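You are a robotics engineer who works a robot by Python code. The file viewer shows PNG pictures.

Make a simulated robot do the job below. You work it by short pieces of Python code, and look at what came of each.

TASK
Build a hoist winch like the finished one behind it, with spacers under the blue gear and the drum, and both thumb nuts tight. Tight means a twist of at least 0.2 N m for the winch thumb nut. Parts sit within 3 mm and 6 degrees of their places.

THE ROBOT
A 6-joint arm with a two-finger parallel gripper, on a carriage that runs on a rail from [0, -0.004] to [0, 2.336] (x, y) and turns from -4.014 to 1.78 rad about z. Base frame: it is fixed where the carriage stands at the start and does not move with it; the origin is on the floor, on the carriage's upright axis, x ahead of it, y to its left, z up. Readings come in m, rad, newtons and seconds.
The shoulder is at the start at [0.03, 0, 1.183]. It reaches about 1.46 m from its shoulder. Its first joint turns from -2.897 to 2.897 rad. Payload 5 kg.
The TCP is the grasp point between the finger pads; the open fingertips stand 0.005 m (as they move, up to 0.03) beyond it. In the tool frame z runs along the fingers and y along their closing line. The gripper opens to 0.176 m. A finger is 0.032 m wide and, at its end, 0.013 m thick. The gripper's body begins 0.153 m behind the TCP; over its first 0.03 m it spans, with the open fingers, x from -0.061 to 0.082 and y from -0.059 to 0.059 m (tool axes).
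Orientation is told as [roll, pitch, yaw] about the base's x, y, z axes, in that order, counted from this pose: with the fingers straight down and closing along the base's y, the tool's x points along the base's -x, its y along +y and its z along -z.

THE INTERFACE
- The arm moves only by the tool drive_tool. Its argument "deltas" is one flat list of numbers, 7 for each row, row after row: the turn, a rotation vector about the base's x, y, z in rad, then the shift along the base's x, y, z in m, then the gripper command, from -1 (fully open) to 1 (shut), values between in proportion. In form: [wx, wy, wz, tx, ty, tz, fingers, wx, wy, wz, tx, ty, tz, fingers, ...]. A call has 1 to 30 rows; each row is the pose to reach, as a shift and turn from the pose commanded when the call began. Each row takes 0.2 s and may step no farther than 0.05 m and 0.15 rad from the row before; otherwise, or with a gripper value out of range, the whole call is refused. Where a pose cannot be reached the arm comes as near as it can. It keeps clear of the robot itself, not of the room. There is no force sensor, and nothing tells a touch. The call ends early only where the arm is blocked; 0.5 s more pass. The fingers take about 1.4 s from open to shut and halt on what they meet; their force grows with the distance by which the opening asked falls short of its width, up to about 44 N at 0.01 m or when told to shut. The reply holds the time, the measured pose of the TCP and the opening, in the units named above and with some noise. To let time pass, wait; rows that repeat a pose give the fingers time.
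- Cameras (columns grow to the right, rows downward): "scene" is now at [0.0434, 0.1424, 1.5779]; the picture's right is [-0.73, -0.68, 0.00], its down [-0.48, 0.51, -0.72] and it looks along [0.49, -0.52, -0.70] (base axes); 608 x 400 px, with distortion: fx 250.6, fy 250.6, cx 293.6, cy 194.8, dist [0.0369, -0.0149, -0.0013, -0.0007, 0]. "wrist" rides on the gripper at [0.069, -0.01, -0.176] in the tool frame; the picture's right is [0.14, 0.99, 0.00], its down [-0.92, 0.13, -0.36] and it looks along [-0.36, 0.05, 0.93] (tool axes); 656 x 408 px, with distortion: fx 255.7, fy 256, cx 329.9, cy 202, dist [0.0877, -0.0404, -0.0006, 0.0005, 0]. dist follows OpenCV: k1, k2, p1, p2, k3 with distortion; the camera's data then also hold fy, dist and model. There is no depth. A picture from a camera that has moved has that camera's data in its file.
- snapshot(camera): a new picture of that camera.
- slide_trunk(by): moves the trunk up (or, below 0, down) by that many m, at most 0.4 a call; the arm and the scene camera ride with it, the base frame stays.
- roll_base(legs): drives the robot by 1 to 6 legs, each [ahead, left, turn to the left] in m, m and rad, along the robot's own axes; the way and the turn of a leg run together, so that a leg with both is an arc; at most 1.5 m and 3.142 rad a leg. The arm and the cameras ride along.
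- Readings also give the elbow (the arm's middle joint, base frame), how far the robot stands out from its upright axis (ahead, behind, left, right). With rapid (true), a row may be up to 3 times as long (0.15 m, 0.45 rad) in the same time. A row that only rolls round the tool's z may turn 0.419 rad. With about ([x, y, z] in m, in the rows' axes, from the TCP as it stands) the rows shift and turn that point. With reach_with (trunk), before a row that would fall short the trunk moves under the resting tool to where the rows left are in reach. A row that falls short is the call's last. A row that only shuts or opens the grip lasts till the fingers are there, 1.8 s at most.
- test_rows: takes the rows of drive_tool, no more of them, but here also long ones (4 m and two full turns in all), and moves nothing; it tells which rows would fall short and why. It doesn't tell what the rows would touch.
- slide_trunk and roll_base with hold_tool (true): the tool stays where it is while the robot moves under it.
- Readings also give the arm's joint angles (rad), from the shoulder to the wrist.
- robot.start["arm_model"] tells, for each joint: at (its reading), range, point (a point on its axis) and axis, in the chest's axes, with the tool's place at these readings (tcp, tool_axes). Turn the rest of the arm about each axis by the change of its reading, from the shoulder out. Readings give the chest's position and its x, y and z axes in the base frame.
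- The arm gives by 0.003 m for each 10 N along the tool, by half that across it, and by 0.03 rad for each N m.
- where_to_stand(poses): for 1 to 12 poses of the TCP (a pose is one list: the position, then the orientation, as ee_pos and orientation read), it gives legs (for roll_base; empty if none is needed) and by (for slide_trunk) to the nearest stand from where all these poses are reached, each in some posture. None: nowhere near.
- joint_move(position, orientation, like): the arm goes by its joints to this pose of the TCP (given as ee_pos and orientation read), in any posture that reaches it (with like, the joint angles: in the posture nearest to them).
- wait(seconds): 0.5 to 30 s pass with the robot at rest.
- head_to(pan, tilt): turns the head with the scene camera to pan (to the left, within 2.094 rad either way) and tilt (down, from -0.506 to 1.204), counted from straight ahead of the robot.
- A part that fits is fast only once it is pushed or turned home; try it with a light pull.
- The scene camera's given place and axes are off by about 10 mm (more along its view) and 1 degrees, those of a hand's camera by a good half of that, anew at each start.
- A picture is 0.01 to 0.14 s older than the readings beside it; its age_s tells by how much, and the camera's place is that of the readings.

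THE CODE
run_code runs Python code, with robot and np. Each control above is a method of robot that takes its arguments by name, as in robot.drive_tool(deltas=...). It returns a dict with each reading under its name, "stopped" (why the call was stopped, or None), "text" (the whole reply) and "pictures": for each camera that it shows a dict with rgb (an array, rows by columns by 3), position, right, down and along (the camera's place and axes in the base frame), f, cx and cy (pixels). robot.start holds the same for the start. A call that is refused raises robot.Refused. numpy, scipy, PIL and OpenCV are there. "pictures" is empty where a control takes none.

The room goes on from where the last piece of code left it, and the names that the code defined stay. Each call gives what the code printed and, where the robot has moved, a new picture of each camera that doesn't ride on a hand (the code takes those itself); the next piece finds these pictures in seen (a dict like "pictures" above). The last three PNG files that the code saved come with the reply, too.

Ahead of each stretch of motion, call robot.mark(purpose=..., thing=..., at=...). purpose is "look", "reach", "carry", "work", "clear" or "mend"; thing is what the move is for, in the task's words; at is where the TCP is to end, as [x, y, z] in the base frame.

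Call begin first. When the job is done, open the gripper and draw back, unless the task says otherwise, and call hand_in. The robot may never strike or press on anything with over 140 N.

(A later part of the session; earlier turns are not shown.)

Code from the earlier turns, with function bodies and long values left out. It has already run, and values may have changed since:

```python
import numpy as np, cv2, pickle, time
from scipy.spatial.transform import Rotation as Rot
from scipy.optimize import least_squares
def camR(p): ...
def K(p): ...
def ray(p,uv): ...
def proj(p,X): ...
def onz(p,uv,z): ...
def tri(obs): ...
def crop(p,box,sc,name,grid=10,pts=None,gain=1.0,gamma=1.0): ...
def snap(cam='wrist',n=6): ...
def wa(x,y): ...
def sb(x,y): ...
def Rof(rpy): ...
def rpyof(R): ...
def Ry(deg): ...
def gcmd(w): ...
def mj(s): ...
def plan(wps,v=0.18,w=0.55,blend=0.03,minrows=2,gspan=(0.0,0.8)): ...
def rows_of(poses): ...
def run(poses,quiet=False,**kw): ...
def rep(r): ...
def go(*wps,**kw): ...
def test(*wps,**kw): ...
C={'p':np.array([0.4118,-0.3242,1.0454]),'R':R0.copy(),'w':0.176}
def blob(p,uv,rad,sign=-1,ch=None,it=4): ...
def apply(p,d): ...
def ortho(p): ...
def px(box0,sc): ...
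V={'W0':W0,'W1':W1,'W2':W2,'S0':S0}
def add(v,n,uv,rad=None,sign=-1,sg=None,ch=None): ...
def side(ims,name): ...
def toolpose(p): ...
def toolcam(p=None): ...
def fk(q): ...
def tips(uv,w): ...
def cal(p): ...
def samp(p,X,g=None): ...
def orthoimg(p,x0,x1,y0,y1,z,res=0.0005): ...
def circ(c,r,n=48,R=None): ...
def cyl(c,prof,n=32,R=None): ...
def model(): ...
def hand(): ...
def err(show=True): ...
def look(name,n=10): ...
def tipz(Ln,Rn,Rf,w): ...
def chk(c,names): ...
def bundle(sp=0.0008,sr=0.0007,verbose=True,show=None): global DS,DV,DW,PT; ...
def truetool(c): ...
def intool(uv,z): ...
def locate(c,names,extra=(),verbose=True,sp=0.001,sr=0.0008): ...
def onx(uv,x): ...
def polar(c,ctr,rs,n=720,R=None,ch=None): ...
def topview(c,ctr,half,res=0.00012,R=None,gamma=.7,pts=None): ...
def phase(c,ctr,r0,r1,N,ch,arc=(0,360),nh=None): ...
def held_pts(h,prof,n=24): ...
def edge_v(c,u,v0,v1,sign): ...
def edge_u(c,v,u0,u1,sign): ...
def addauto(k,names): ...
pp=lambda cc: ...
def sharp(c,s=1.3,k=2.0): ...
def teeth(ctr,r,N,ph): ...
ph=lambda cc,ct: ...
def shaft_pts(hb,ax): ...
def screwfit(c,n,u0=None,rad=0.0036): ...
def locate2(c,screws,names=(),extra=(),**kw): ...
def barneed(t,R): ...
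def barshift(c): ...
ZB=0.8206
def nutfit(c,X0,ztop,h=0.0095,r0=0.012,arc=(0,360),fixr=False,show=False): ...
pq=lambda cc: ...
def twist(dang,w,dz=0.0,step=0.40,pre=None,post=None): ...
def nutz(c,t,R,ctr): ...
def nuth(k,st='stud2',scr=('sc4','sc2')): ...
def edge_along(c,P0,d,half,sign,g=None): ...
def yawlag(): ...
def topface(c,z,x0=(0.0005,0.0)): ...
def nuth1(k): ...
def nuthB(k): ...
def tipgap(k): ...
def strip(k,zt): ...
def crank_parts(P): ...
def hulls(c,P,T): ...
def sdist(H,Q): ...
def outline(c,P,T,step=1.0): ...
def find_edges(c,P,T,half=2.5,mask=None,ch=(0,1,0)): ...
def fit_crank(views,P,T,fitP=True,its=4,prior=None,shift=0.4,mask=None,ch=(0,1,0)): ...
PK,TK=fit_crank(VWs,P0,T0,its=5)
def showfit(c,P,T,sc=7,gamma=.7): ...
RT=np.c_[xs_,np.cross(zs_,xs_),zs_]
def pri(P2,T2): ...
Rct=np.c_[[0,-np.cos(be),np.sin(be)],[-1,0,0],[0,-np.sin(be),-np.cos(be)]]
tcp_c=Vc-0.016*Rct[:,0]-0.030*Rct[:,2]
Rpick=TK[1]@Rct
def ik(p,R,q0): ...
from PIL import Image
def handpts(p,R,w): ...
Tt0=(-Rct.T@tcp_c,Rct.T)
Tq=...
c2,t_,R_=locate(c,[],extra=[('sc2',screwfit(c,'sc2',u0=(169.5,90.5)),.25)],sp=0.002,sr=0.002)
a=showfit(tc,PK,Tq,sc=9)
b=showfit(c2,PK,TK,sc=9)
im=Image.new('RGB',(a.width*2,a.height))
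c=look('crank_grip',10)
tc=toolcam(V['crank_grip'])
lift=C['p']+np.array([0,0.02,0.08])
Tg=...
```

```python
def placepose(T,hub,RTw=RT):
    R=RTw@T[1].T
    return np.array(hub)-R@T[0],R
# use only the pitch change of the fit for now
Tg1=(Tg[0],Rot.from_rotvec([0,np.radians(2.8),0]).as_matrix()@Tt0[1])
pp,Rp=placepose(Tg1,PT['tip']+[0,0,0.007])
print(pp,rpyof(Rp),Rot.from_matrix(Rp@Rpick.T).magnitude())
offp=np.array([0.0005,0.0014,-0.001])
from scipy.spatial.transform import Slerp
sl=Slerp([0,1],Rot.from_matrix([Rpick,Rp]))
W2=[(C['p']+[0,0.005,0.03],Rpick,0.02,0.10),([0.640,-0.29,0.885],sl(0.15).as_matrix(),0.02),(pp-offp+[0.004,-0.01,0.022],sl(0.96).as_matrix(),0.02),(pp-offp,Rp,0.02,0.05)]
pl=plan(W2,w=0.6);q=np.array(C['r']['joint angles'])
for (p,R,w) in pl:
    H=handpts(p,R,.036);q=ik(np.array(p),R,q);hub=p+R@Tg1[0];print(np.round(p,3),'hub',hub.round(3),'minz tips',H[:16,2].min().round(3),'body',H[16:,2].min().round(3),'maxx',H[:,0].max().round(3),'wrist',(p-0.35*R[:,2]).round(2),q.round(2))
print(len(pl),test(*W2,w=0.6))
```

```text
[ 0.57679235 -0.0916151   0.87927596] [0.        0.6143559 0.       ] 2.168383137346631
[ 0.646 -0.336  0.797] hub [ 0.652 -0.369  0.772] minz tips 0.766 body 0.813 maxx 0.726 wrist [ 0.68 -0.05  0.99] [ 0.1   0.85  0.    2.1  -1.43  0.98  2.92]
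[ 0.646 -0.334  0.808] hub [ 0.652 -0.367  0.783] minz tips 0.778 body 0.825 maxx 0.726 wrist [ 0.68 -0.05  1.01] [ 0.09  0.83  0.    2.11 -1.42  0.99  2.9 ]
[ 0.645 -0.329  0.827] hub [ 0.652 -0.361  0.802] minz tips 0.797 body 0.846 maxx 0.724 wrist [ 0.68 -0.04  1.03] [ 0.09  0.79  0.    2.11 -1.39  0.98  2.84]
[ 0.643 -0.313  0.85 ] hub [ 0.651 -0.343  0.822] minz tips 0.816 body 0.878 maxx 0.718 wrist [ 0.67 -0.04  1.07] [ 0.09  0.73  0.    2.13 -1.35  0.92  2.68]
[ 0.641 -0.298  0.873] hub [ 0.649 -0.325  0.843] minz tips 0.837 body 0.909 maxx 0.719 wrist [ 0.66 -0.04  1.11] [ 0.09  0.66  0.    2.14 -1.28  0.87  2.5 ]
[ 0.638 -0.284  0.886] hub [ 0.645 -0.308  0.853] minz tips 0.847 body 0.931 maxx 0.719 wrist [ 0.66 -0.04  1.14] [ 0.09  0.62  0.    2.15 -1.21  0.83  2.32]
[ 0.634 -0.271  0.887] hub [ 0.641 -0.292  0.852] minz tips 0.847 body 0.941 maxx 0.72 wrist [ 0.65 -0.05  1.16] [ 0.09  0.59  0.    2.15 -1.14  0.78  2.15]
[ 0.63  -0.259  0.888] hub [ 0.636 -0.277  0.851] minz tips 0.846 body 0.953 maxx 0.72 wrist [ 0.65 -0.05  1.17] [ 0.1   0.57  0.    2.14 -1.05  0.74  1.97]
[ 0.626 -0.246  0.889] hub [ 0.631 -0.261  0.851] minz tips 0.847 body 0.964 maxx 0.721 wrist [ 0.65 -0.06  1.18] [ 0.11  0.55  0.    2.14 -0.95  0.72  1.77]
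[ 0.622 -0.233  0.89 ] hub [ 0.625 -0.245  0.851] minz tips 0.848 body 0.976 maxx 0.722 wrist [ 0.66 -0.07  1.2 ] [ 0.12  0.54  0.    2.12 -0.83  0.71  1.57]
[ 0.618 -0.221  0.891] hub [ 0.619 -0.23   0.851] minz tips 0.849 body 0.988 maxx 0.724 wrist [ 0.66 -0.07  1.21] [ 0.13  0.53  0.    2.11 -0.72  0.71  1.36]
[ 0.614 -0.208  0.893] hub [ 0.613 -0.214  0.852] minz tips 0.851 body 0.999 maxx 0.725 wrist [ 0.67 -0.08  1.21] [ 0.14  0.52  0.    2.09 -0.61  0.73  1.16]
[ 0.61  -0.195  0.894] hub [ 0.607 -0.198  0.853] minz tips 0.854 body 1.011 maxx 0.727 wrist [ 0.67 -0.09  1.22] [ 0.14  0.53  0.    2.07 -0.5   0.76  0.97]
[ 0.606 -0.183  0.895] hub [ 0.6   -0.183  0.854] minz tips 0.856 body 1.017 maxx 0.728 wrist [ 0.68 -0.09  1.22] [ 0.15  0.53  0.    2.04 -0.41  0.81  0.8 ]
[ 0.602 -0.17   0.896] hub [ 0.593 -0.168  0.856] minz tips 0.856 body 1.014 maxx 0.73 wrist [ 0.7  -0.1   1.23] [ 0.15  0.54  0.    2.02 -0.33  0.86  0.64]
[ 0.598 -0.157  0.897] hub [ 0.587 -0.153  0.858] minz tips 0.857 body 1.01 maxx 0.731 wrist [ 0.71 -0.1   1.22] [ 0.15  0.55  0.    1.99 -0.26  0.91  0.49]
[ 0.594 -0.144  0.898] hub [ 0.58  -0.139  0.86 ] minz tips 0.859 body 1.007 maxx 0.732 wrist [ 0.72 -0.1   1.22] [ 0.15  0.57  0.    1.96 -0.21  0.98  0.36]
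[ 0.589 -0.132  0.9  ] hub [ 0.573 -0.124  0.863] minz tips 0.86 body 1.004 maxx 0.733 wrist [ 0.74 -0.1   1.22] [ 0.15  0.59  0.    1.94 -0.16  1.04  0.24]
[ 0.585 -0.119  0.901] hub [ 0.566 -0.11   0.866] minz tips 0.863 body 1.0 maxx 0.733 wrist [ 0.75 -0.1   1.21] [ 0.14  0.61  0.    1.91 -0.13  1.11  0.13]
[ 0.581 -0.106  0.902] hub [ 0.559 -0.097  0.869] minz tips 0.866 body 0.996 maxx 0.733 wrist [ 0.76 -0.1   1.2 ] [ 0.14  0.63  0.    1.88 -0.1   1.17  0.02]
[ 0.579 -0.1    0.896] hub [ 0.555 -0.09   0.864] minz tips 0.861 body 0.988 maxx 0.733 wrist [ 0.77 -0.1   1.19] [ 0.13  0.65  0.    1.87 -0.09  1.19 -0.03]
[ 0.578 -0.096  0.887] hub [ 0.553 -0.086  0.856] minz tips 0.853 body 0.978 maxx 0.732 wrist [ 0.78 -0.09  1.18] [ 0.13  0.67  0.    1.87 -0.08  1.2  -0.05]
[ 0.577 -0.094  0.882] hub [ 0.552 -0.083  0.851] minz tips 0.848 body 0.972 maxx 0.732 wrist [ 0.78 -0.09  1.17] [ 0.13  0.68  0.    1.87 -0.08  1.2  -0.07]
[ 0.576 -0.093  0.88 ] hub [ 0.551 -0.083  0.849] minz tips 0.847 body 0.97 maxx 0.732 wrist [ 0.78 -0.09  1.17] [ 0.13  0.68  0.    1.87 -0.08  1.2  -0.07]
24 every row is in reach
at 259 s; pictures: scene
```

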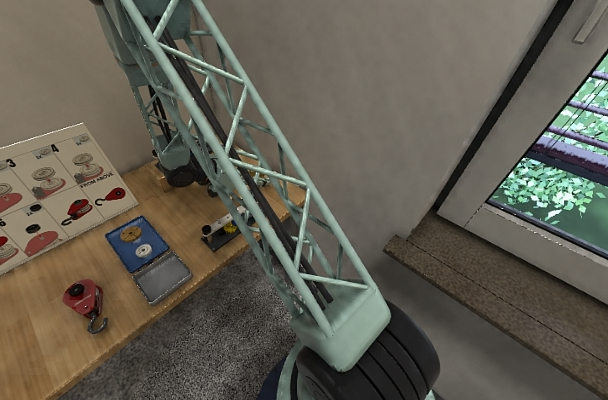

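```python
robot.mark(purpose='carry',thing='crank',at=[float(x) for x in pp-[0,0,0.019]])
r=go(*W2,w=0.6)
c=look('crank_over',12)
tc=toolcam(V['crank_over'])
Image.fromarray(np.clip(c['rgb'],0,255).astype(np.uint8)).resize((1312,816),Image.LANCZOS).save('b.png')
showfit(tc,PK,Tg,sc=12).save('a.png')
```

```text
t 263.7 pos [0.5758, -0.0926, 0.8783] ori [0.002, 0.612, -0.003] w 0.0358 err mm [-0.5  0.4 -2. ] mrad [ 1.6 -2.4 -4.2] q [0.127, 0.682, 0.0, 1.873, -0.075, 1.194, -0.075] chest [-0.0003, -0.0001, 1.0431]
at 264 s; pictures: scene, b.png, a.png
```

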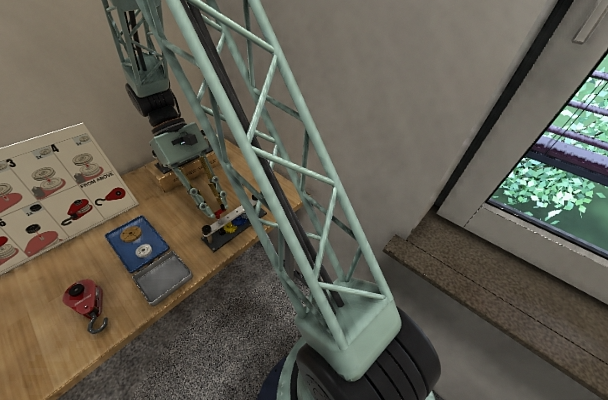

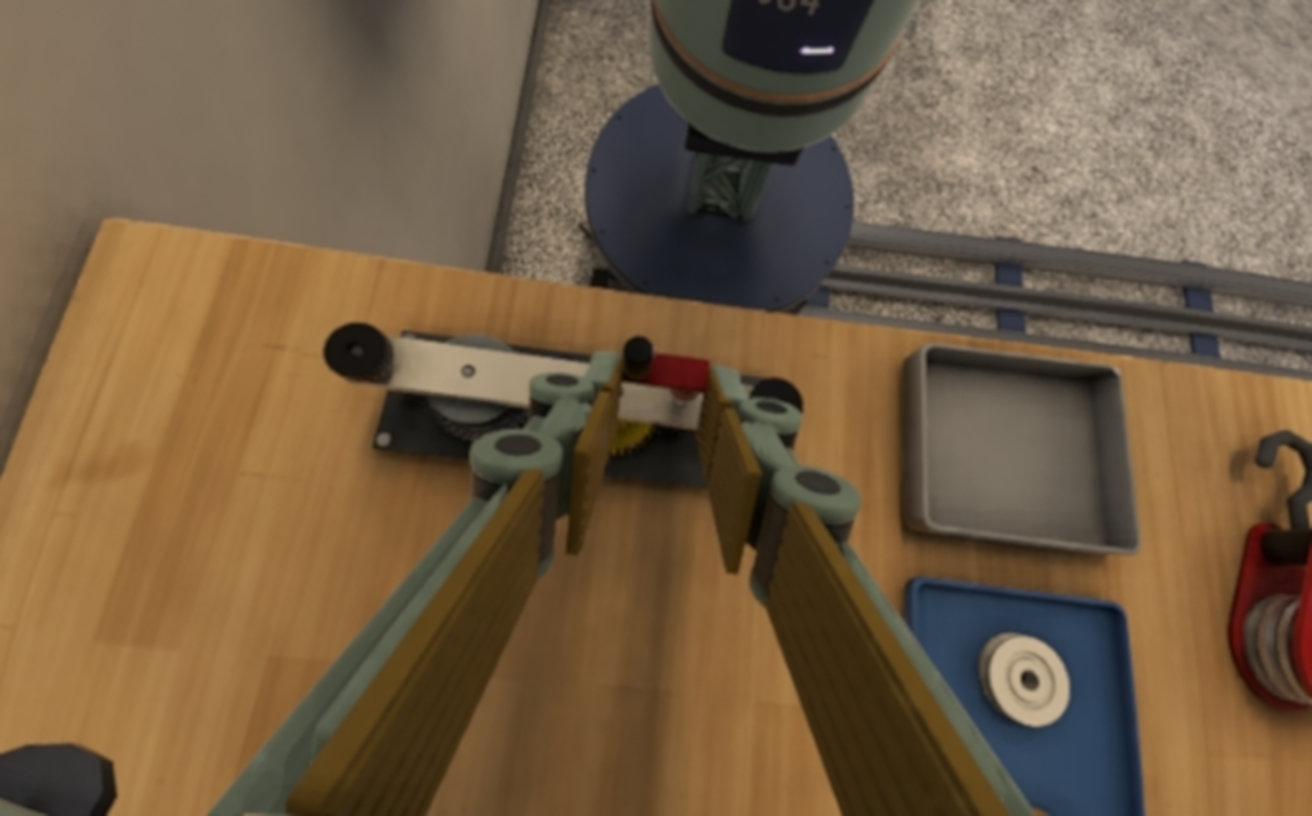

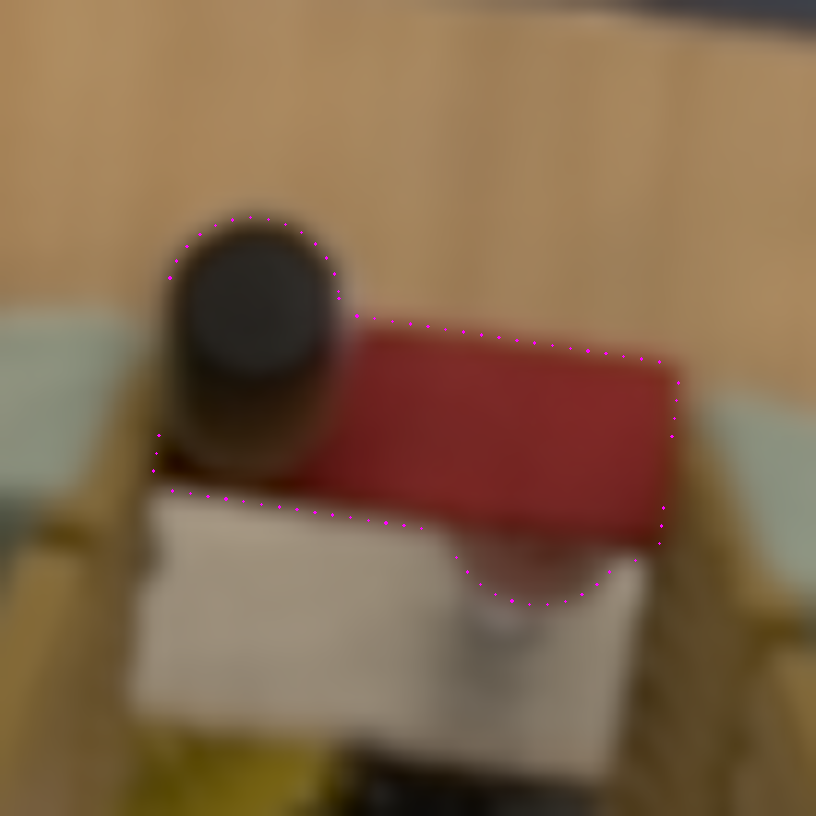

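```python
c1,t_,R_=locate2(c,['sc2'],['hp1'],sp=0.0015,sr=0.001)
print('measured',C['r']['ee_pos'],'stated',truetool(c)[0])
pri=lambda P,T:np.r_[(T[0]+T[1]@[.01,0,.016]-Tg[0]-Tg[1]@[.01,0,.016])/0.0007,Rot.from_matrix(T[1]@Tt0[1].T).as_rotvec()/np.array([0.015,0.1,0.02])]
Pq,Tg2=fit_crank([tc,toolcam(V['crank_grip'])],PK,Tg,fitP=False,prior=pri,shift=0.05)
print(np.degrees(Rot.from_matrix(Tg2[1]@Tt0[1].T).as_rotvec()))
Tw=(t_+R_@Tg2[0],R_@Tg2[1])
print('hub',(Tw[0]*1e3).round(2),'axis',Tw[1][:,2].round(3),'arm',Tw[1][:,0].round(3),'hub-tip',((Tw[0]-PT['tip'])*1e3).round(2))
sh=np.vstack([circ(np.array([PT['tip'][0],PT['tip'][1],z]),0.004,24) for z in (ZB,0.8403)])
a=crop(c1,(305,165,365,225),12,None,grid=0,gamma=.8,pts=np.vstack([proj(c1,sh),outline(c1,PK,Tw,1.5)[0]]))
b=crop(c1,(305,165,365,225),12,None,grid=0,gamma=.8)
im=Image.new('RGB',(a.width*2,a.height));im.paste(a,(0,0));im.paste(b,(a.width,0));im.save('a.png')
s_=apply(ortho(snap('scene',16)),DS)
u=proj(s_,PT['tip'])[0].astype(int)
a=crop(s_,(u[0]-25,u[1]-25,u[0]+25,u[1]+25),14,None,grid=0,gamma=.8,pts=np.vstack([proj(s_,sh),outline(s_,PK,Tw,.7)[0]]))
b=crop(s_,(u[0]-25,u[1]-25,u[0]+25,u[1]+25),14,None,grid=0,gamma=.8)
im=Image.new('RGB',(a.width*2,a.height));im.paste(a,(0,0));im.paste(b,(a.width,0));im.save('b.png')
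a=crop(c1,(155,150,275,235),10,'c.png',grid=0,gamma=.7,pts=proj(c1,np.vstack([circ(PT['nuttop1'],.013,40),PT['nuttop1'],PT['hp1'],PT['sc2'],[[x,y,ZB] for x in(.5396,.5636) for y in np.arange(-.235,-.12,.005)]])))
```

```text
loc [577.59 -92.96 877.06] true-cmd [ 1.3   0.06 -3.21] rot [ 0.6 -4.9 -2.3] hp1[-0.3  0. ] sc2[ 0.4 -0. ]
measured [0.5758, -0.0926, 0.8783] stated [ 0.57634859 -0.09276666  0.8795929 ]
rms 0.183 P [ 6.82 14.23  4.05  7.09 27.35  6.52 21.95  5.33 17.99] t [ 2.72 10.42 39.66] x [ 0.01  -1.     0.012] z [ 0.58  -0.004 -0.815]
[-0.71763225  2.55895468  0.57376488]
hub [552.68 -82.46 846.11] axis [-0.009 -0.005  1.   ] arm [-0.018 -1.    -0.005] hub-tip [ 1.03 -1.25  4.81]
at 264 s; pictures: a.png, b.png, c.png
```

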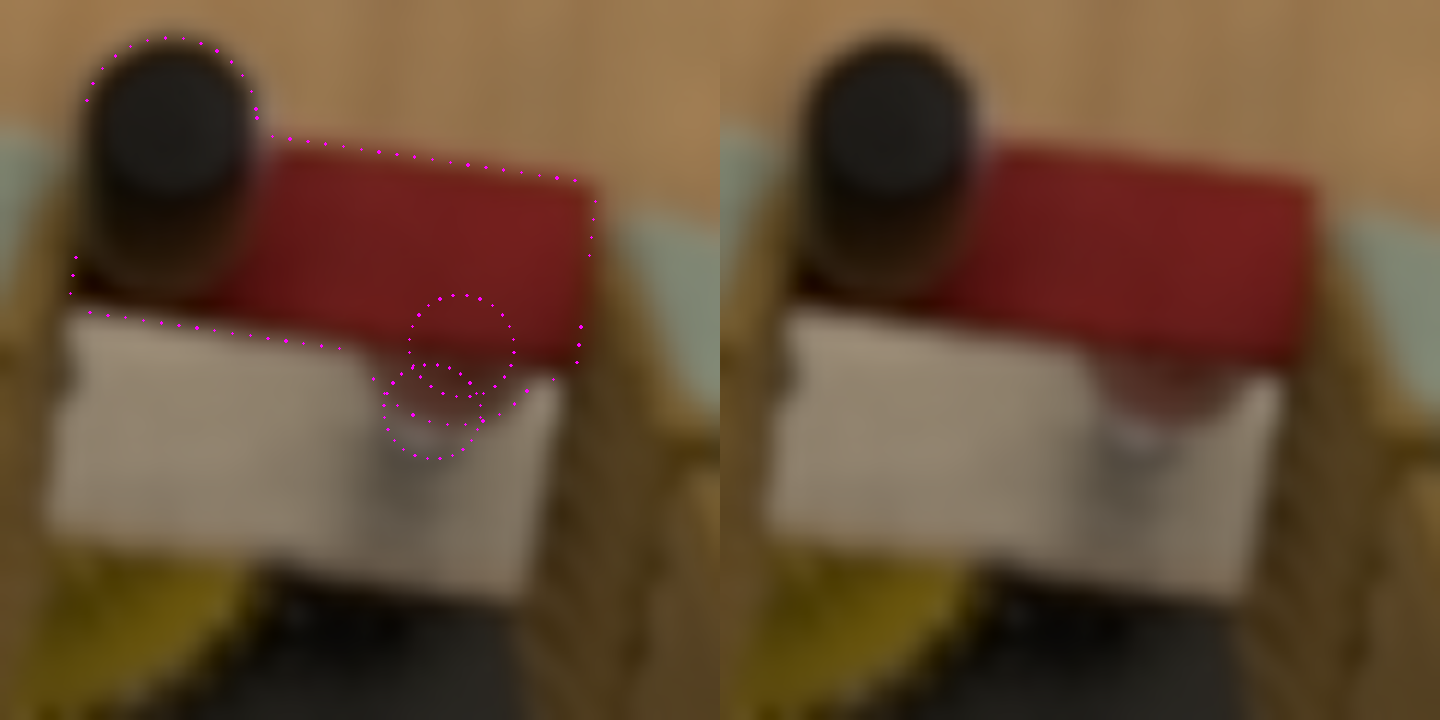

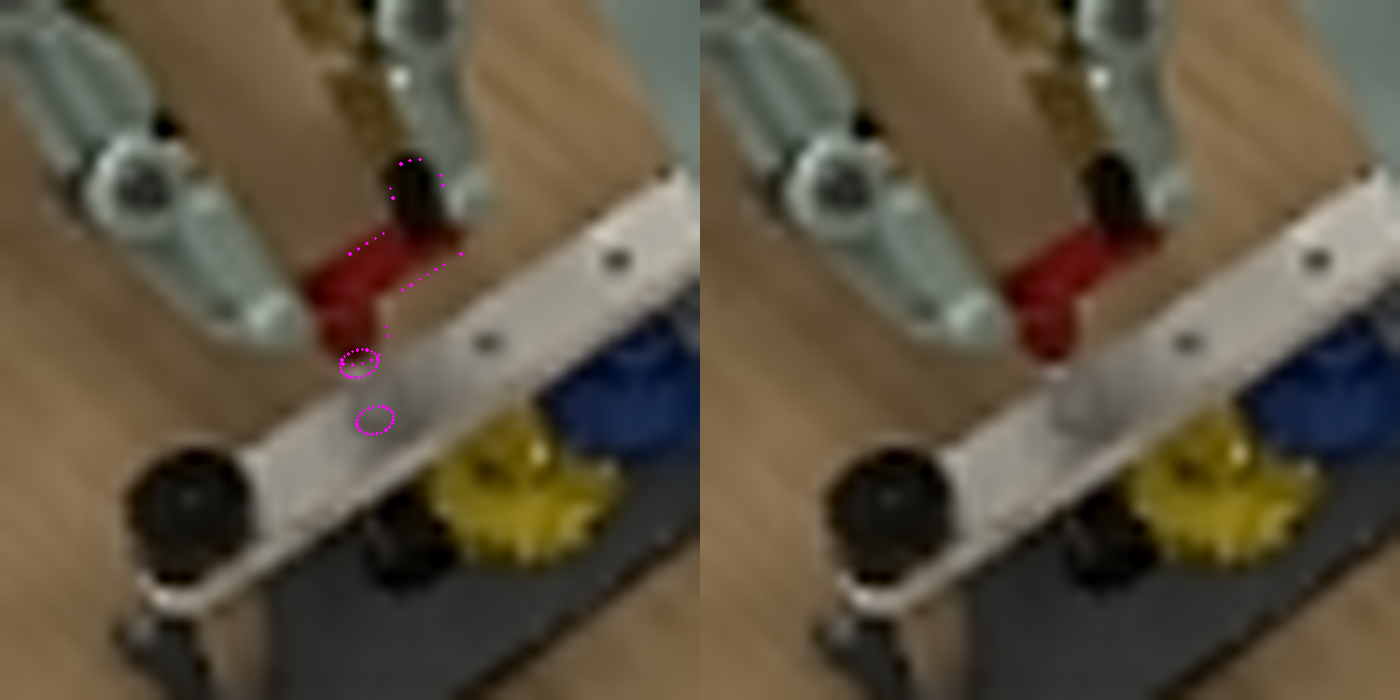

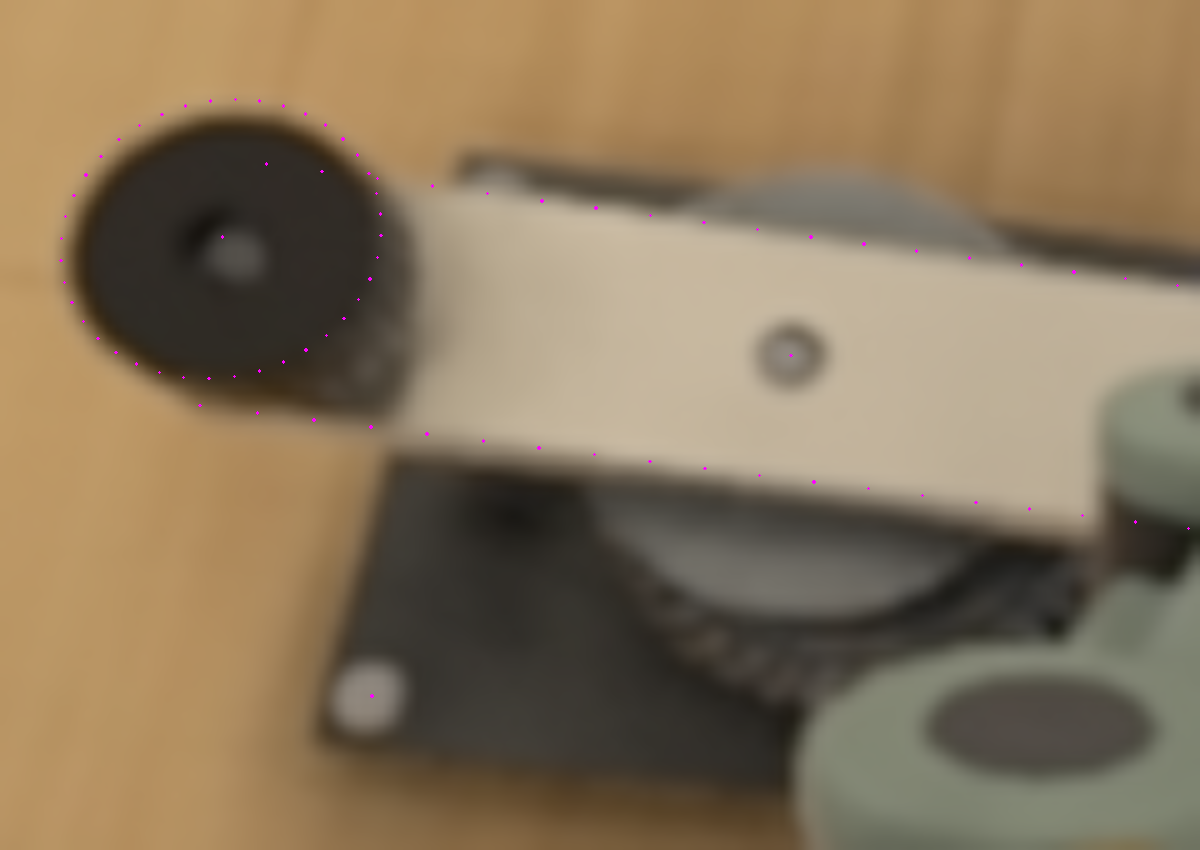

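```python
print(list(V.keys()))
X0=onz(c1,(514.5,339.5),0.770);print(X0)
X0=np.array(X0).ravel()
for k,p in V.items():
    try:
        cc=cal(p);u=proj(cc,X0)[0]
        d=X0-np.array(cc['position'])
        if 10<u[0]<646 and 10<u[1]<398 and d@np.array(cc['along'])/np.linalg.norm(d)>0.55: print(k,u.round(1),np.round(cc['position'],3))
    except Exception as e: print(k,'err',e)
```

```text
['W0', 'W1', 'W2', 'S0', 'W3', 'W4', 'W5', 'W6', 'W7', 'W8', 'W9', 'W10', 'W11', 'W12', 'W13', 'W14', 'W15', 'W16', 'W17', 'W18', 'W19', 'W20', 'W21', 'W22', 'W23', 'W24', 'W25', 'W26', 'W27', 'W28', 'W29', 'W30', 'W31', 'W32', 'W33', 'W34', 'W35', 'W36', 'W37', 'W38', 'W39', 'W40', 'W41', 'W42', 'W43', 'W44', 'W45', 'W46', 'W47', 'W48', 'W49', 'W50', 'W51', 'W52', 'W53', 'W54', 'W55', 'W56', 'W57', 'W58', 'W59', 'W60', 'W61', 'W62', 'W63', 'W64', 'W65', 'W66', 'W67', 'W68', 'W69', 'W70', 'W71', 'W72', 'W73', 'W74', 'W75', 'W76', 'W77', 'W78', 'W79', 'W80', 'W81', 'W82', 'W83', 'W84', 'W84b', 'W85', 'W86', 'W87', 'pre_crank', 'crank_pre', 'crank_at', 'crank_grip', 'crank_over']
[[0.66625624 0.12072301 0.77      ]]
W0 [525.6 299.1] [ 0.338 -0.332  1.219]
W2 [408.3  55.7] [0.597 0.07  1.06 ]
S0 [168.4 276.8] [0.044 0.14  1.581]
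W3 [437.7  49.6] [0.595 0.076 0.99 ]
W4 [448.5  42.2] [0.596 0.076 0.967]
W60 [144.2  95. ] [ 0.622 -0.055  1.044]
W61 [139.2  96.4] [ 0.623 -0.054  1.036]
W62 [137.7  96.1] [ 0.623 -0.054  1.034]
W64 [134.7  93.6] [ 0.623 -0.052  1.03 ]
W66 [134.4  93.9] [ 0.623 -0.054  1.03 ]
W68 [133.   93.3] [ 0.623 -0.053  1.029]
W70 [132.   94.8] [ 0.624 -0.054  1.027]
W71 [505.9  24.9] [0.537 0.035 1.028]
W76 [ 26.  244.1] [ 0.613 -0.269  1.044]
W77 [ 16.2 249. ] [ 0.614 -0.269  1.034]
crank_over [512.7 340.1] [ 0.616 -0.102  1.065]
at 264 s; pictures: none, as the robot has not moved
```

```python
names=['W2','W3','W4','W60','W62','W66','W70','W71','W76','crank_over']
ims=[]
for k in names:
    cc=cal(V[k]);u=proj(cc,X0)[0].astype(int);x0=max(0,u[0]-30);y0=max(0,u[1]-30)
    ims.append(crop(cc,(x0,y0,x0+60,y0+60),5,None,grid=0,gamma=1.0,pts=proj(cc,X0)))
im=Image.new('RGB',(1500,600))
for i,a in enumerate(ims): im.paste(a,(300*(i%5),300*(i//5)))
im.save('a.png')
ims=[Image.fromarray(np.clip(V[k]['rgb'],0,255).astype(np.uint8)) for k in ['W60','W70','W71','W76']]
im=Image.new('RGB',(1312,816))
for i,a in enumerate(ims): im.paste(a,(656*(i%2),408*(i//2)))
im.save('b.png')
```

```text
at 264 s; pictures: a.png, b.png
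```

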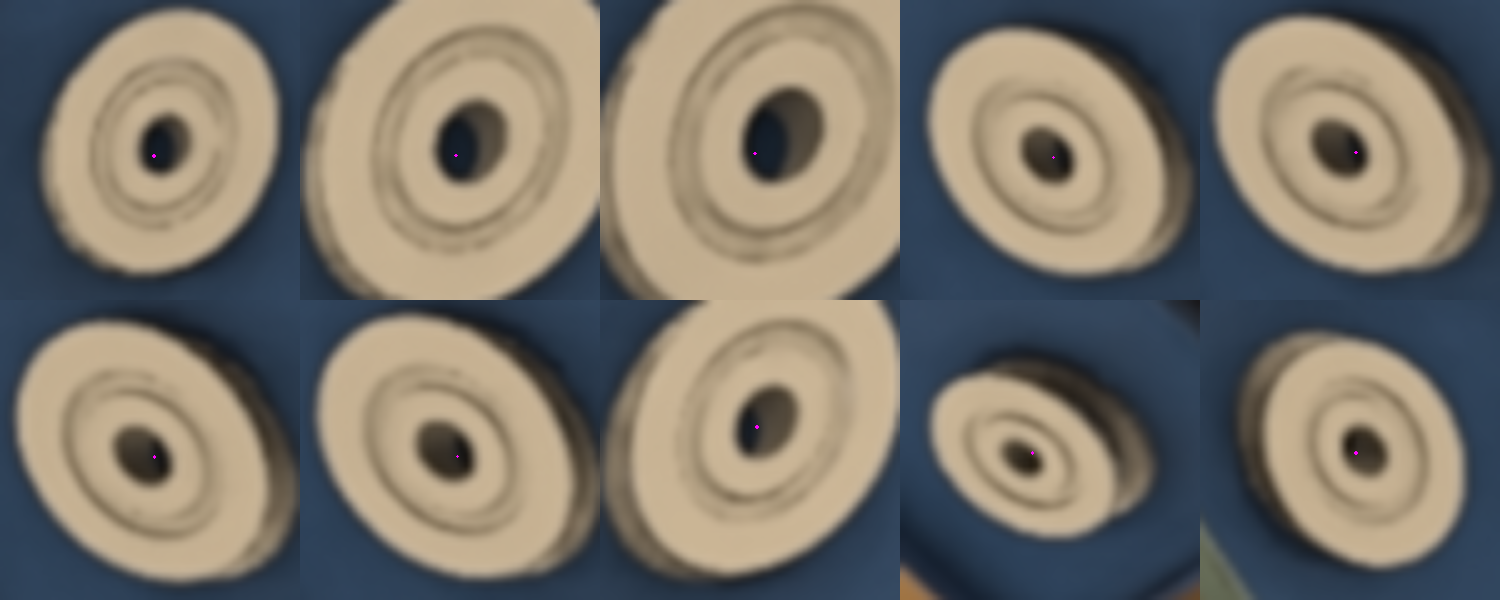

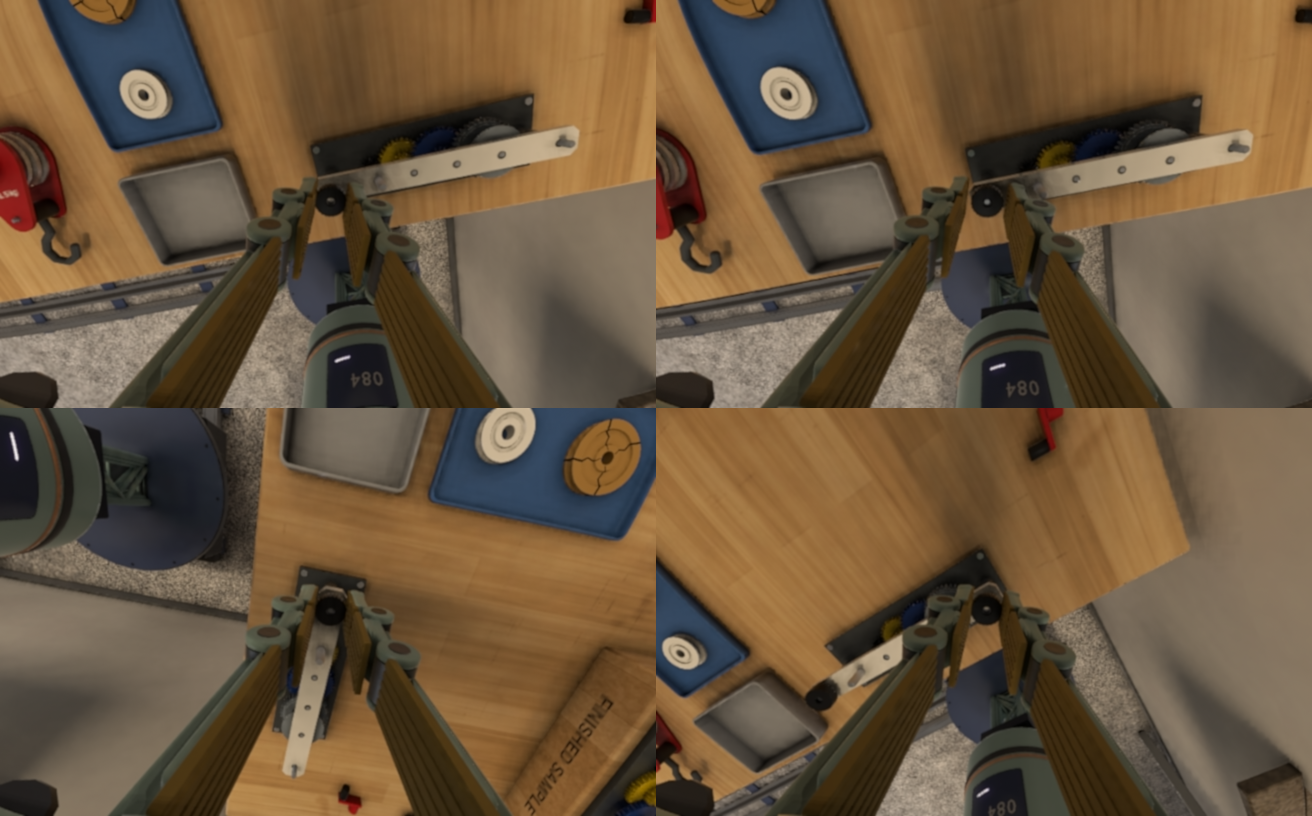

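```python
def holec(cc,X,rad=0.005):
    u=proj(cc,X)[0];e=proj(cc,circ(X,rad,16));r=np.linalg.norm(e-u,axis=1).max()+3.5
    g=cc['rgb'][...,0]
    for it in range(5):
        ys,xs=np.mgrid[max(0,int(u[1]-r-1)):int(u[1]+r+2),max(0,int(u[0]-r-1)):int(u[0]+r+2)]
        m=np.hypot(xs-u[0],ys-u[1])<r;v=g[ys,xs];hi=np.percentile(v[m],85)
        w=np.clip((hi*0.88-v)/(hi*0.3),0,1)*m;u=np.array([(w*xs).sum(),(w*ys).sum()])/w.sum()
    return u
cams=[];us=[]
for k,scr in [('W60',['sc2','sc4']),('W62',['sc2','sc4']),('W66',['sc2','sc4']),('W70',['sc2','sc4']),('W71',['sc3','sc4']),('W76',['sc2','sc4'])]:
    cc=cal(V[k]);c_,_,_=locate2(cc,scr,['hp1','hp2','hp3'] if k!='W76' else ['hp2','hp3'],verbose=False)
    cams.append(c_);us.append(holec(c_,X0+[0,0,.002]))
for k in ['W2','W3','W4']:
    cc=cal(V[k]);cams.append(cc);us.append(holec(cc,X0+[0,0,.002]))
wt=[1,1,1,1,1.5,.7,.4,.4,.4]
s=least_squares(lambda X:np.concatenate([(proj(a,X)[0]-u)*w for a,u,w in zip(cams,us,wt)]),X0,x_scale=1e-3)
print(s.x,(s.fun.reshape(-1,2)/np.array(wt)[:,None]).round(2))
PT['sheave']=s.x
def loc_place(c,verbose=True):
    return locate2(c,['sc2'],['hp1'],extra=[('sheave',holec(c,PT['sheave']),.25)],sp=0.002,sr=0.0015,verbose=verbose)
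c1,t_,R_=loc_place(c)
Tw=(t_+R_@Tg2[0],R_@Tg2[1])
print('hub',(Tw[0]*1e3).round(2),'axis',Tw[1][:,2].round(3),'arm',Tw[1][:,0].round(3),'hub-tip',((Tw[0]-PT['tip'])*1e3).round(2))
pts=np.vstack([proj(c1,sh[:24]),proj(c1,circ(np.array([.5517,-.0371,.835]),.0123,40)),proj(c1,PT['hp3']),proj(c1,np.array([[.5636,y,z] for y in np.arange(-.11,-.07,.003) for z in(ZB,ZB-.006)]))])
crop(c1,(305,175,410,225),13,'a.png',grid=0,gamma=.8,pts=pts)
None
```

```text
skip hp2
skip hp2
[0.6670684  0.12227368 0.77083442] [[-0.41 -0.06]
 [-0.05  0.01]
 [-0.66 -0.46]
 [-0.01 -0.37]
 [-0.32  0.  ]
 [-0.2   0.02]
 [-0.51  0.29]
 [-0.7   0.12]
 [-2.79  0.67]]
loc [577.97 -92.19 878.94] true-cmd [ 1.68  0.83 -1.34] rot [ 1.  -4.8 -2.4] hp1[-0.5  0.2] sc2[ 0.4 -0.1] sheave[0.1 0. ]
hub [553.06 -81.68 847.98] axis [-0.009 -0.005  1.   ] arm [-0.018 -1.    -0.005] hub-tip [ 1.41 -0.47  6.68]
at 264 s; pictures: a.png
```

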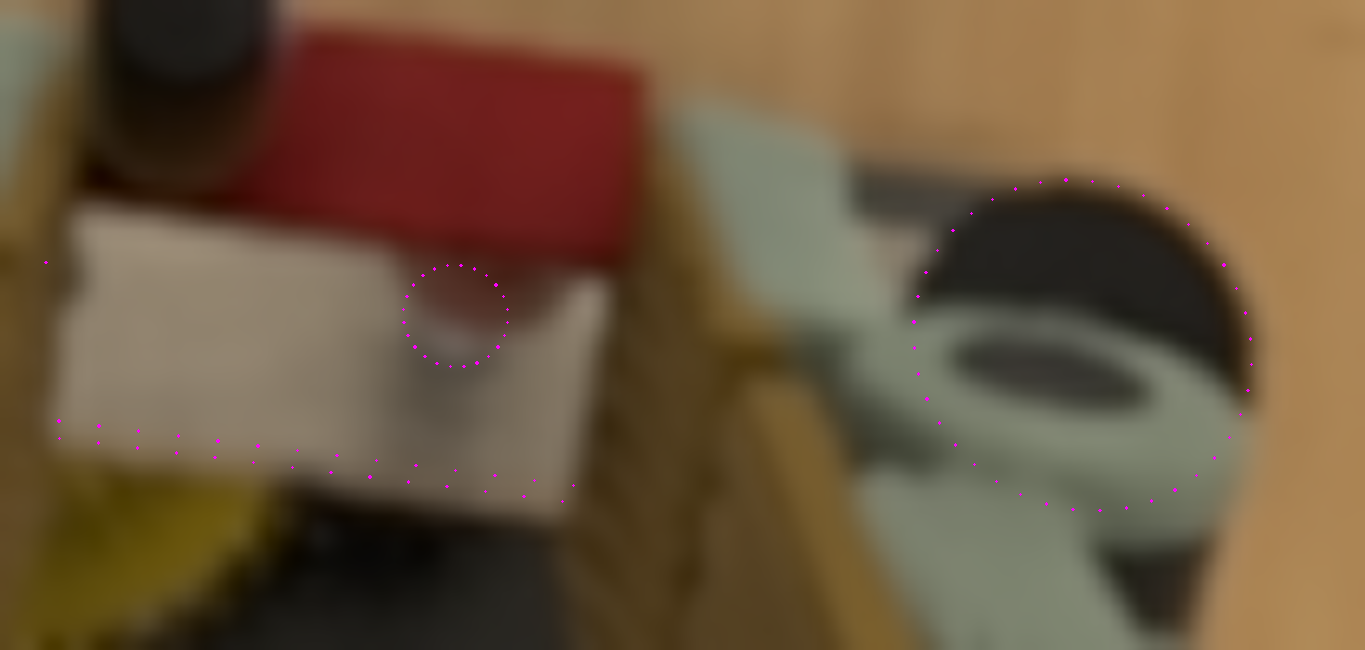

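```python
hub=Tw[0].copy()
dR=Rot.from_rotvec([-0.003,0.006,0.008]).as_matrix()
want=PT['tip']+[0.0,0,0.0012]
newtrue=want-dR@R_@Tg2[0]
pn=C['p']+(newtrue-t_)+[0.0001,0,0]
print((pn-C['p'])*1e3)
r=go((pn,dR@C['R'],0.02,0.02))
def meas(name,n=12):
    global c,c1,t_,R_,Tw,Tn,tc
    c=look(name,n);c1,t_,R_=loc_place(c);tc=toolcam(V[name])
    _,Tn=fit_crank([tc],PK,Tg2,fitP=False,prior=lambda P,T:np.r_[(T[0]+T[1]@[.01,0,.016]-Tg2[0]-Tg2[1]@[.01,0,.016])/0.001,Rot.from_matrix(T[1]@Tg2[1].T).as_rotvec()/np.array([0.03,0.1,0.03])],shift=0.05)
    print('slip mm',((Tn[0]-Tg2[0])*1e3).round(2),'deg',np.degrees(Rot.from_matrix(Tn[1]@Tg2[1].T).as_rotvec()).round(1))
    Tw=(t_+R_@Tg2[0],R_@Tg2[1])
    print('hub',(Tw[0]*1e3).round(2),'axis',Tw[1][:,2].round(3),'arm',Tw[1][:,0].round(3),'hub-tip',((Tw[0]-PT['tip'])*1e3).round(2))
    a=crop(c1,(305,165,365,225),12,None,grid=0,gamma=.8,pts=np.vstack([proj(c1,sh[:24]),outline(c1,PK,Tw,1.5)[0]]))
    s_=apply(ortho(snap('scene',12)),DS);V[name+'_s']=s_;u=proj(s_,PT['tip'])[0].astype(int)
    b=crop(s_,(u[0]-25,u[1]-25,u[0]+25,u[1]+25),14,None,grid=0,gamma=.8)
    im=Image.new('RGB',(a.width*2,a.height));im.paste(a,(0,0));im.paste(b,(a.width,0));im.save('a.png')
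meas('crank_tip')
```

```text
[-1.04385992  0.75933231 -5.6038492 ]
t 264.6 pos [0.5751, -0.0922, 0.874] ori [-0.005, 0.616, 0.005] w 0.0358 err mm [-0.1  0.1 -0.7] mrad [-1.1 -4.4 -0.1] q [0.12, 0.691, 0.0, 1.874, -0.084, 1.19, -0.07] chest [-0.0002, -0.0001, 1.0431]
loc [576.8  -91.19 873.28] true-cmd [ 1.55  1.06 -1.39] rot [-0.9 -3.6 -1.2] hp1[-0.2  0.1] sc2[ 0.2 -0.1] sheave[-0.   0.1]
rms 0.175 P [ 6.82 14.23  4.05  7.09 27.35  6.52 21.95  5.33 17.99] t [ 3.09 10.47 38.88] x [ 0.01  -1.     0.009] z [ 0.576 -0.002 -0.818]
slip mm [ 0.36  0.05 -0.79] deg [ 0.2  0.3 -0. ]
hub [551.57 -81.07 842.46] axis [-0.002 -0.     1.   ] arm [-0.009 -1.    -0.   ] hub-tip [-0.08  0.15  1.16]
at 265 s; pictures: scene, a.png
```

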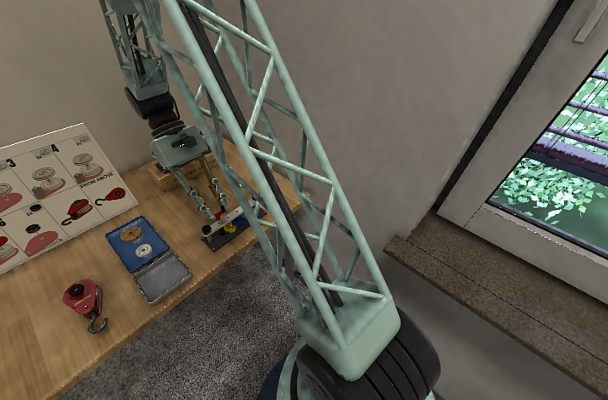

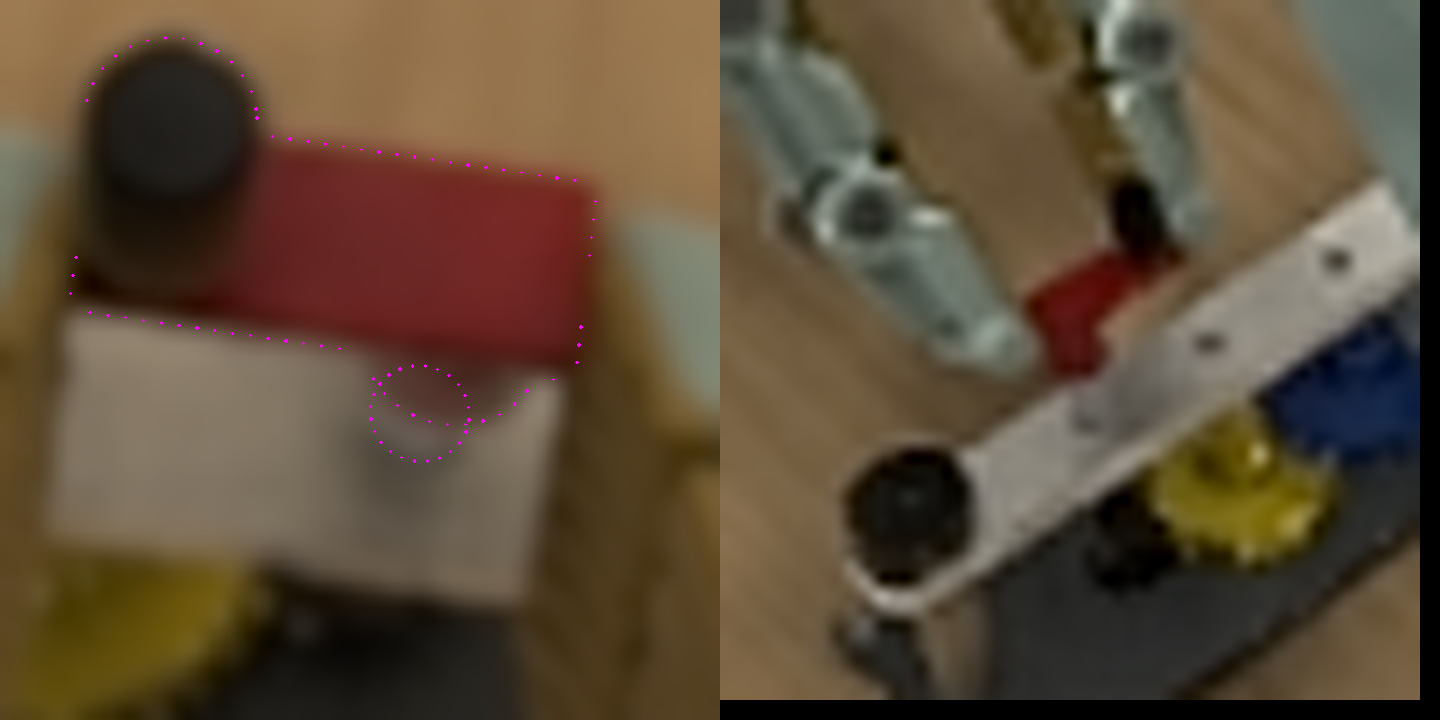

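```python
r=go((C['p']+[0,0,-0.006],C['R'],0.02,0.012))
meas('crank_in1')
```

```text
t 265.8 pos [0.575, -0.0911, 0.8687] ori [-0.004, 0.616, 0.004] w 0.0358 err mm [-0.2  1.2  0. ] mrad [-0.3 -4.4 -1.7] q [0.12, 0.698, 0.0, 1.874, -0.082, 1.183, -0.068] chest [-0.0003, -0.0001, 1.0431]
loc [577.41 -90.78 868.11] true-cmd [ 2.17  1.47 -0.56] rot [ 0.2 -3.3 -3.1] hp1[-0.1  0. ] sc2[0. 0.] sheave[ 0.1 -0.2]
rms 0.174 P [ 6.82 14.23  4.05  7.09 27.35  6.52 21.95  5.33 17.99] t [ 3.13 10.67 38.87] x [ 0.008 -1.     0.013] z [ 0.576 -0.006 -0.817]
slip mm [ 0.4   0.25 -0.79] deg [-0.1  0.2 -0.2]
hub [552.19 -80.57 837.31] axis [-0.001 -0.001  1.   ] arm [-0.011 -1.    -0.001] hub-tip [ 0.54  0.64 -3.99]
at 266 s; pictures: scene, a.png
```

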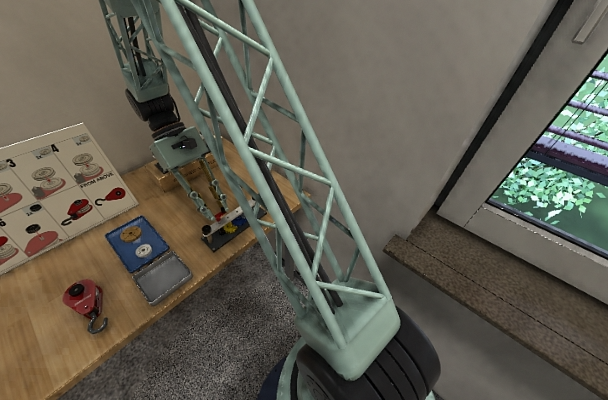

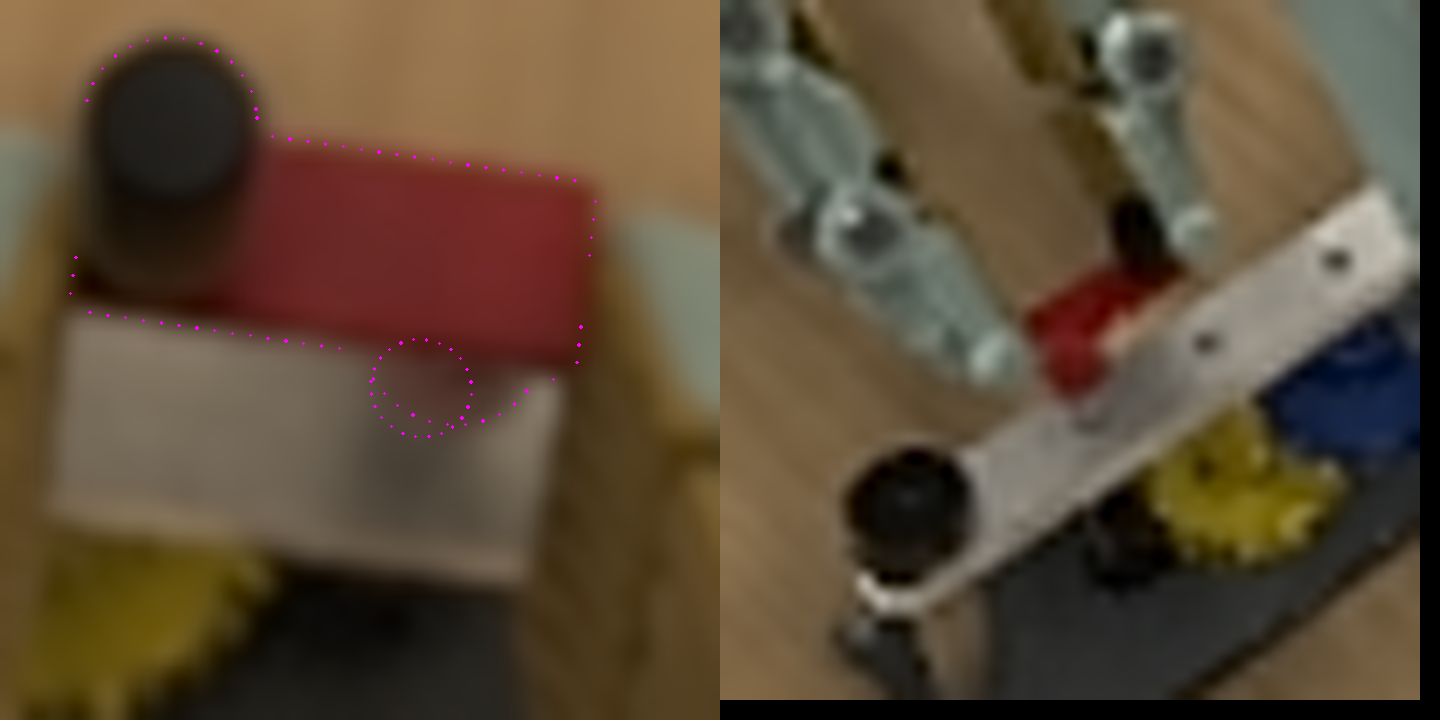

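```python
r=go((C['p']+[-0.0003,-0.0003,-0.009],C['R'],0.02,0.012))
meas('crank_in2')
```

```text
t 267.4 pos [0.5749, -0.0916, 0.8599] ori [-0.004, 0.617, 0.003] w 0.0358 err mm [-0.   1.   0.2] mrad [-0.3 -3.4 -2.7] q [0.122, 0.71, 0.0, 1.876, -0.082, 1.169, -0.07] chest [-0.0003, 0.0, 1.0432]
loc [577.39 -91.42 859.15] true-cmd [ 2.45  1.14 -0.52] rot [ 0.4 -1.5 -2.1] hp1[-0.3  0. ] sc2[ 0.3 -0.1] sheave[0.  0.1]
rms 0.198 P [ 6.82 14.23  4.05  7.09 27.35  6.52 21.95  5.33 17.99] t [ 3.26 10.61 39.18] x [ 0.009 -1.     0.014] z [ 0.567 -0.007 -0.823]
slip mm [ 0.54  0.2  -0.48] deg [-0.1  0.9 -0.1]
hub [552.1  -81.23 828.4 ] axis [ 0.    -0.001  1.   ] arm [-0.01  -1.    -0.001] hub-tip [  0.46  -0.02 -12.9 ]
at 267 s; pictures: scene, a.png
```

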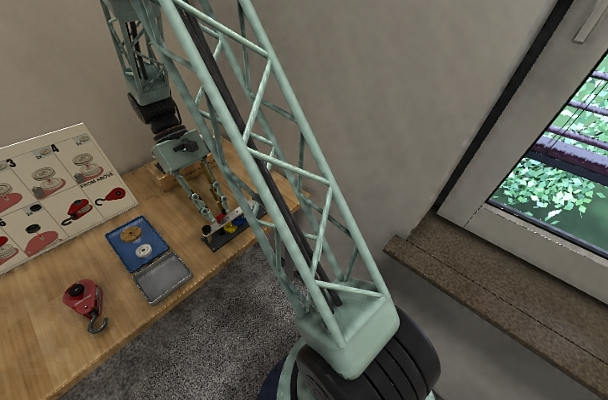

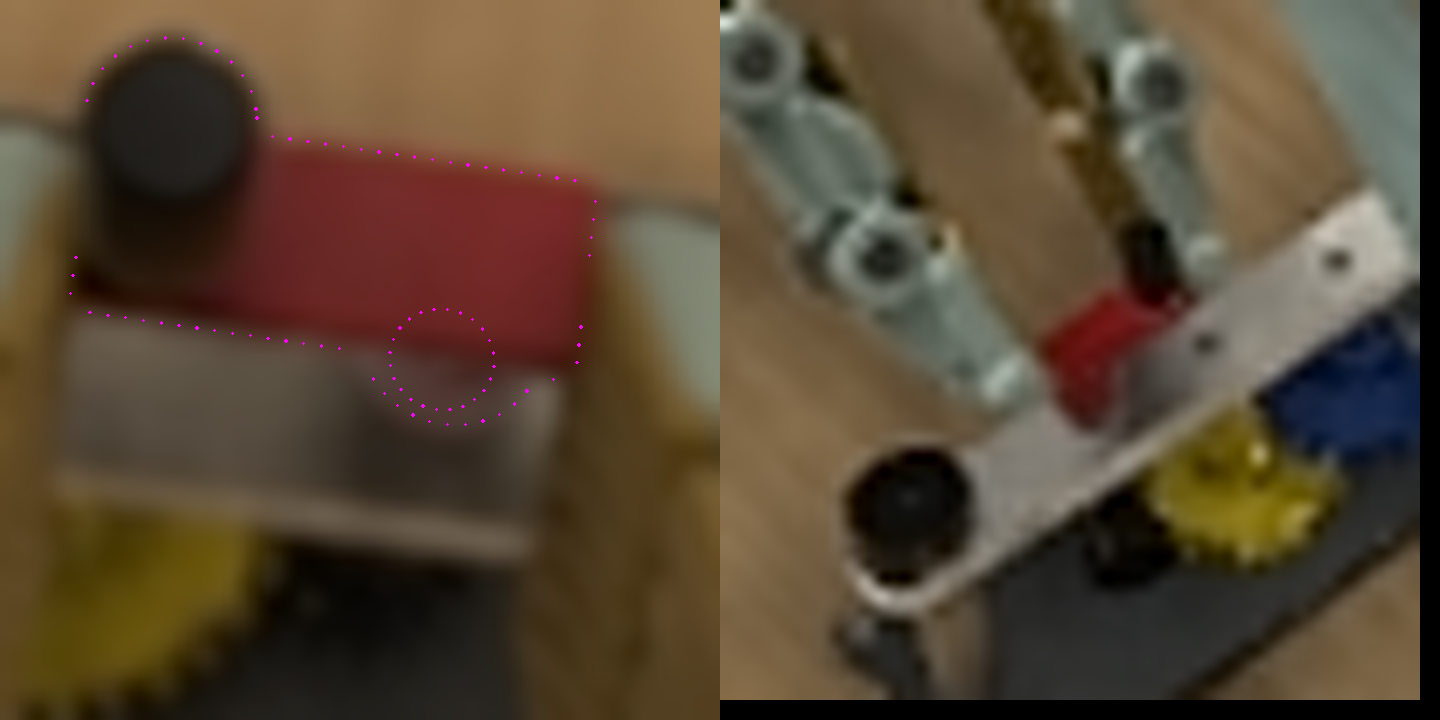

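```python
robot.mark(purpose='work',thing='crank',at=[float(x) for x in C['p']+[0,0,-0.004]])
r=go((C['p']+[0,0,-0.004],C['R'],0.02,0.010))
meas('crank_in3')
```

```text
t 268.4 pos [0.5752, -0.0918, 0.8597] ori [0.001, 0.624, 0.005] w 0.0358 err mm [0.3 0.8 4. ] mrad [ 3.8  3.7 -3.6] q [0.124, 0.714, 0.0, 1.873, -0.08, 1.176, -0.073] chest [-0.0005, -0.0001, 1.0433]
loc [577.58 -91.71 858.69] true-cmd [2.63 0.85 3.02] rot [ 4.1  2.4 -3.7] hp1[-0.4  0.1] sc2[ 0.2 -0. ] sheave[ 0.1 -0.2]
rms 0.202 P [ 6.82 14.23  4.05  7.09 27.35  6.52 21.95  5.33 17.99] t [ 3.13 10.6  39.47] x [ 0.011 -1.     0.016] z [ 0.566 -0.007 -0.824]
slip mm [ 0.41  0.18 -0.19] deg [-0.2  1.   0. ]
hub [552.18 -81.37 828.07] axis [ 0.004 -0.005  1.   ] arm [-0.011 -1.    -0.005] hub-tip [  0.54  -0.15 -13.23]
at 268 s; pictures: scene, a.png
```

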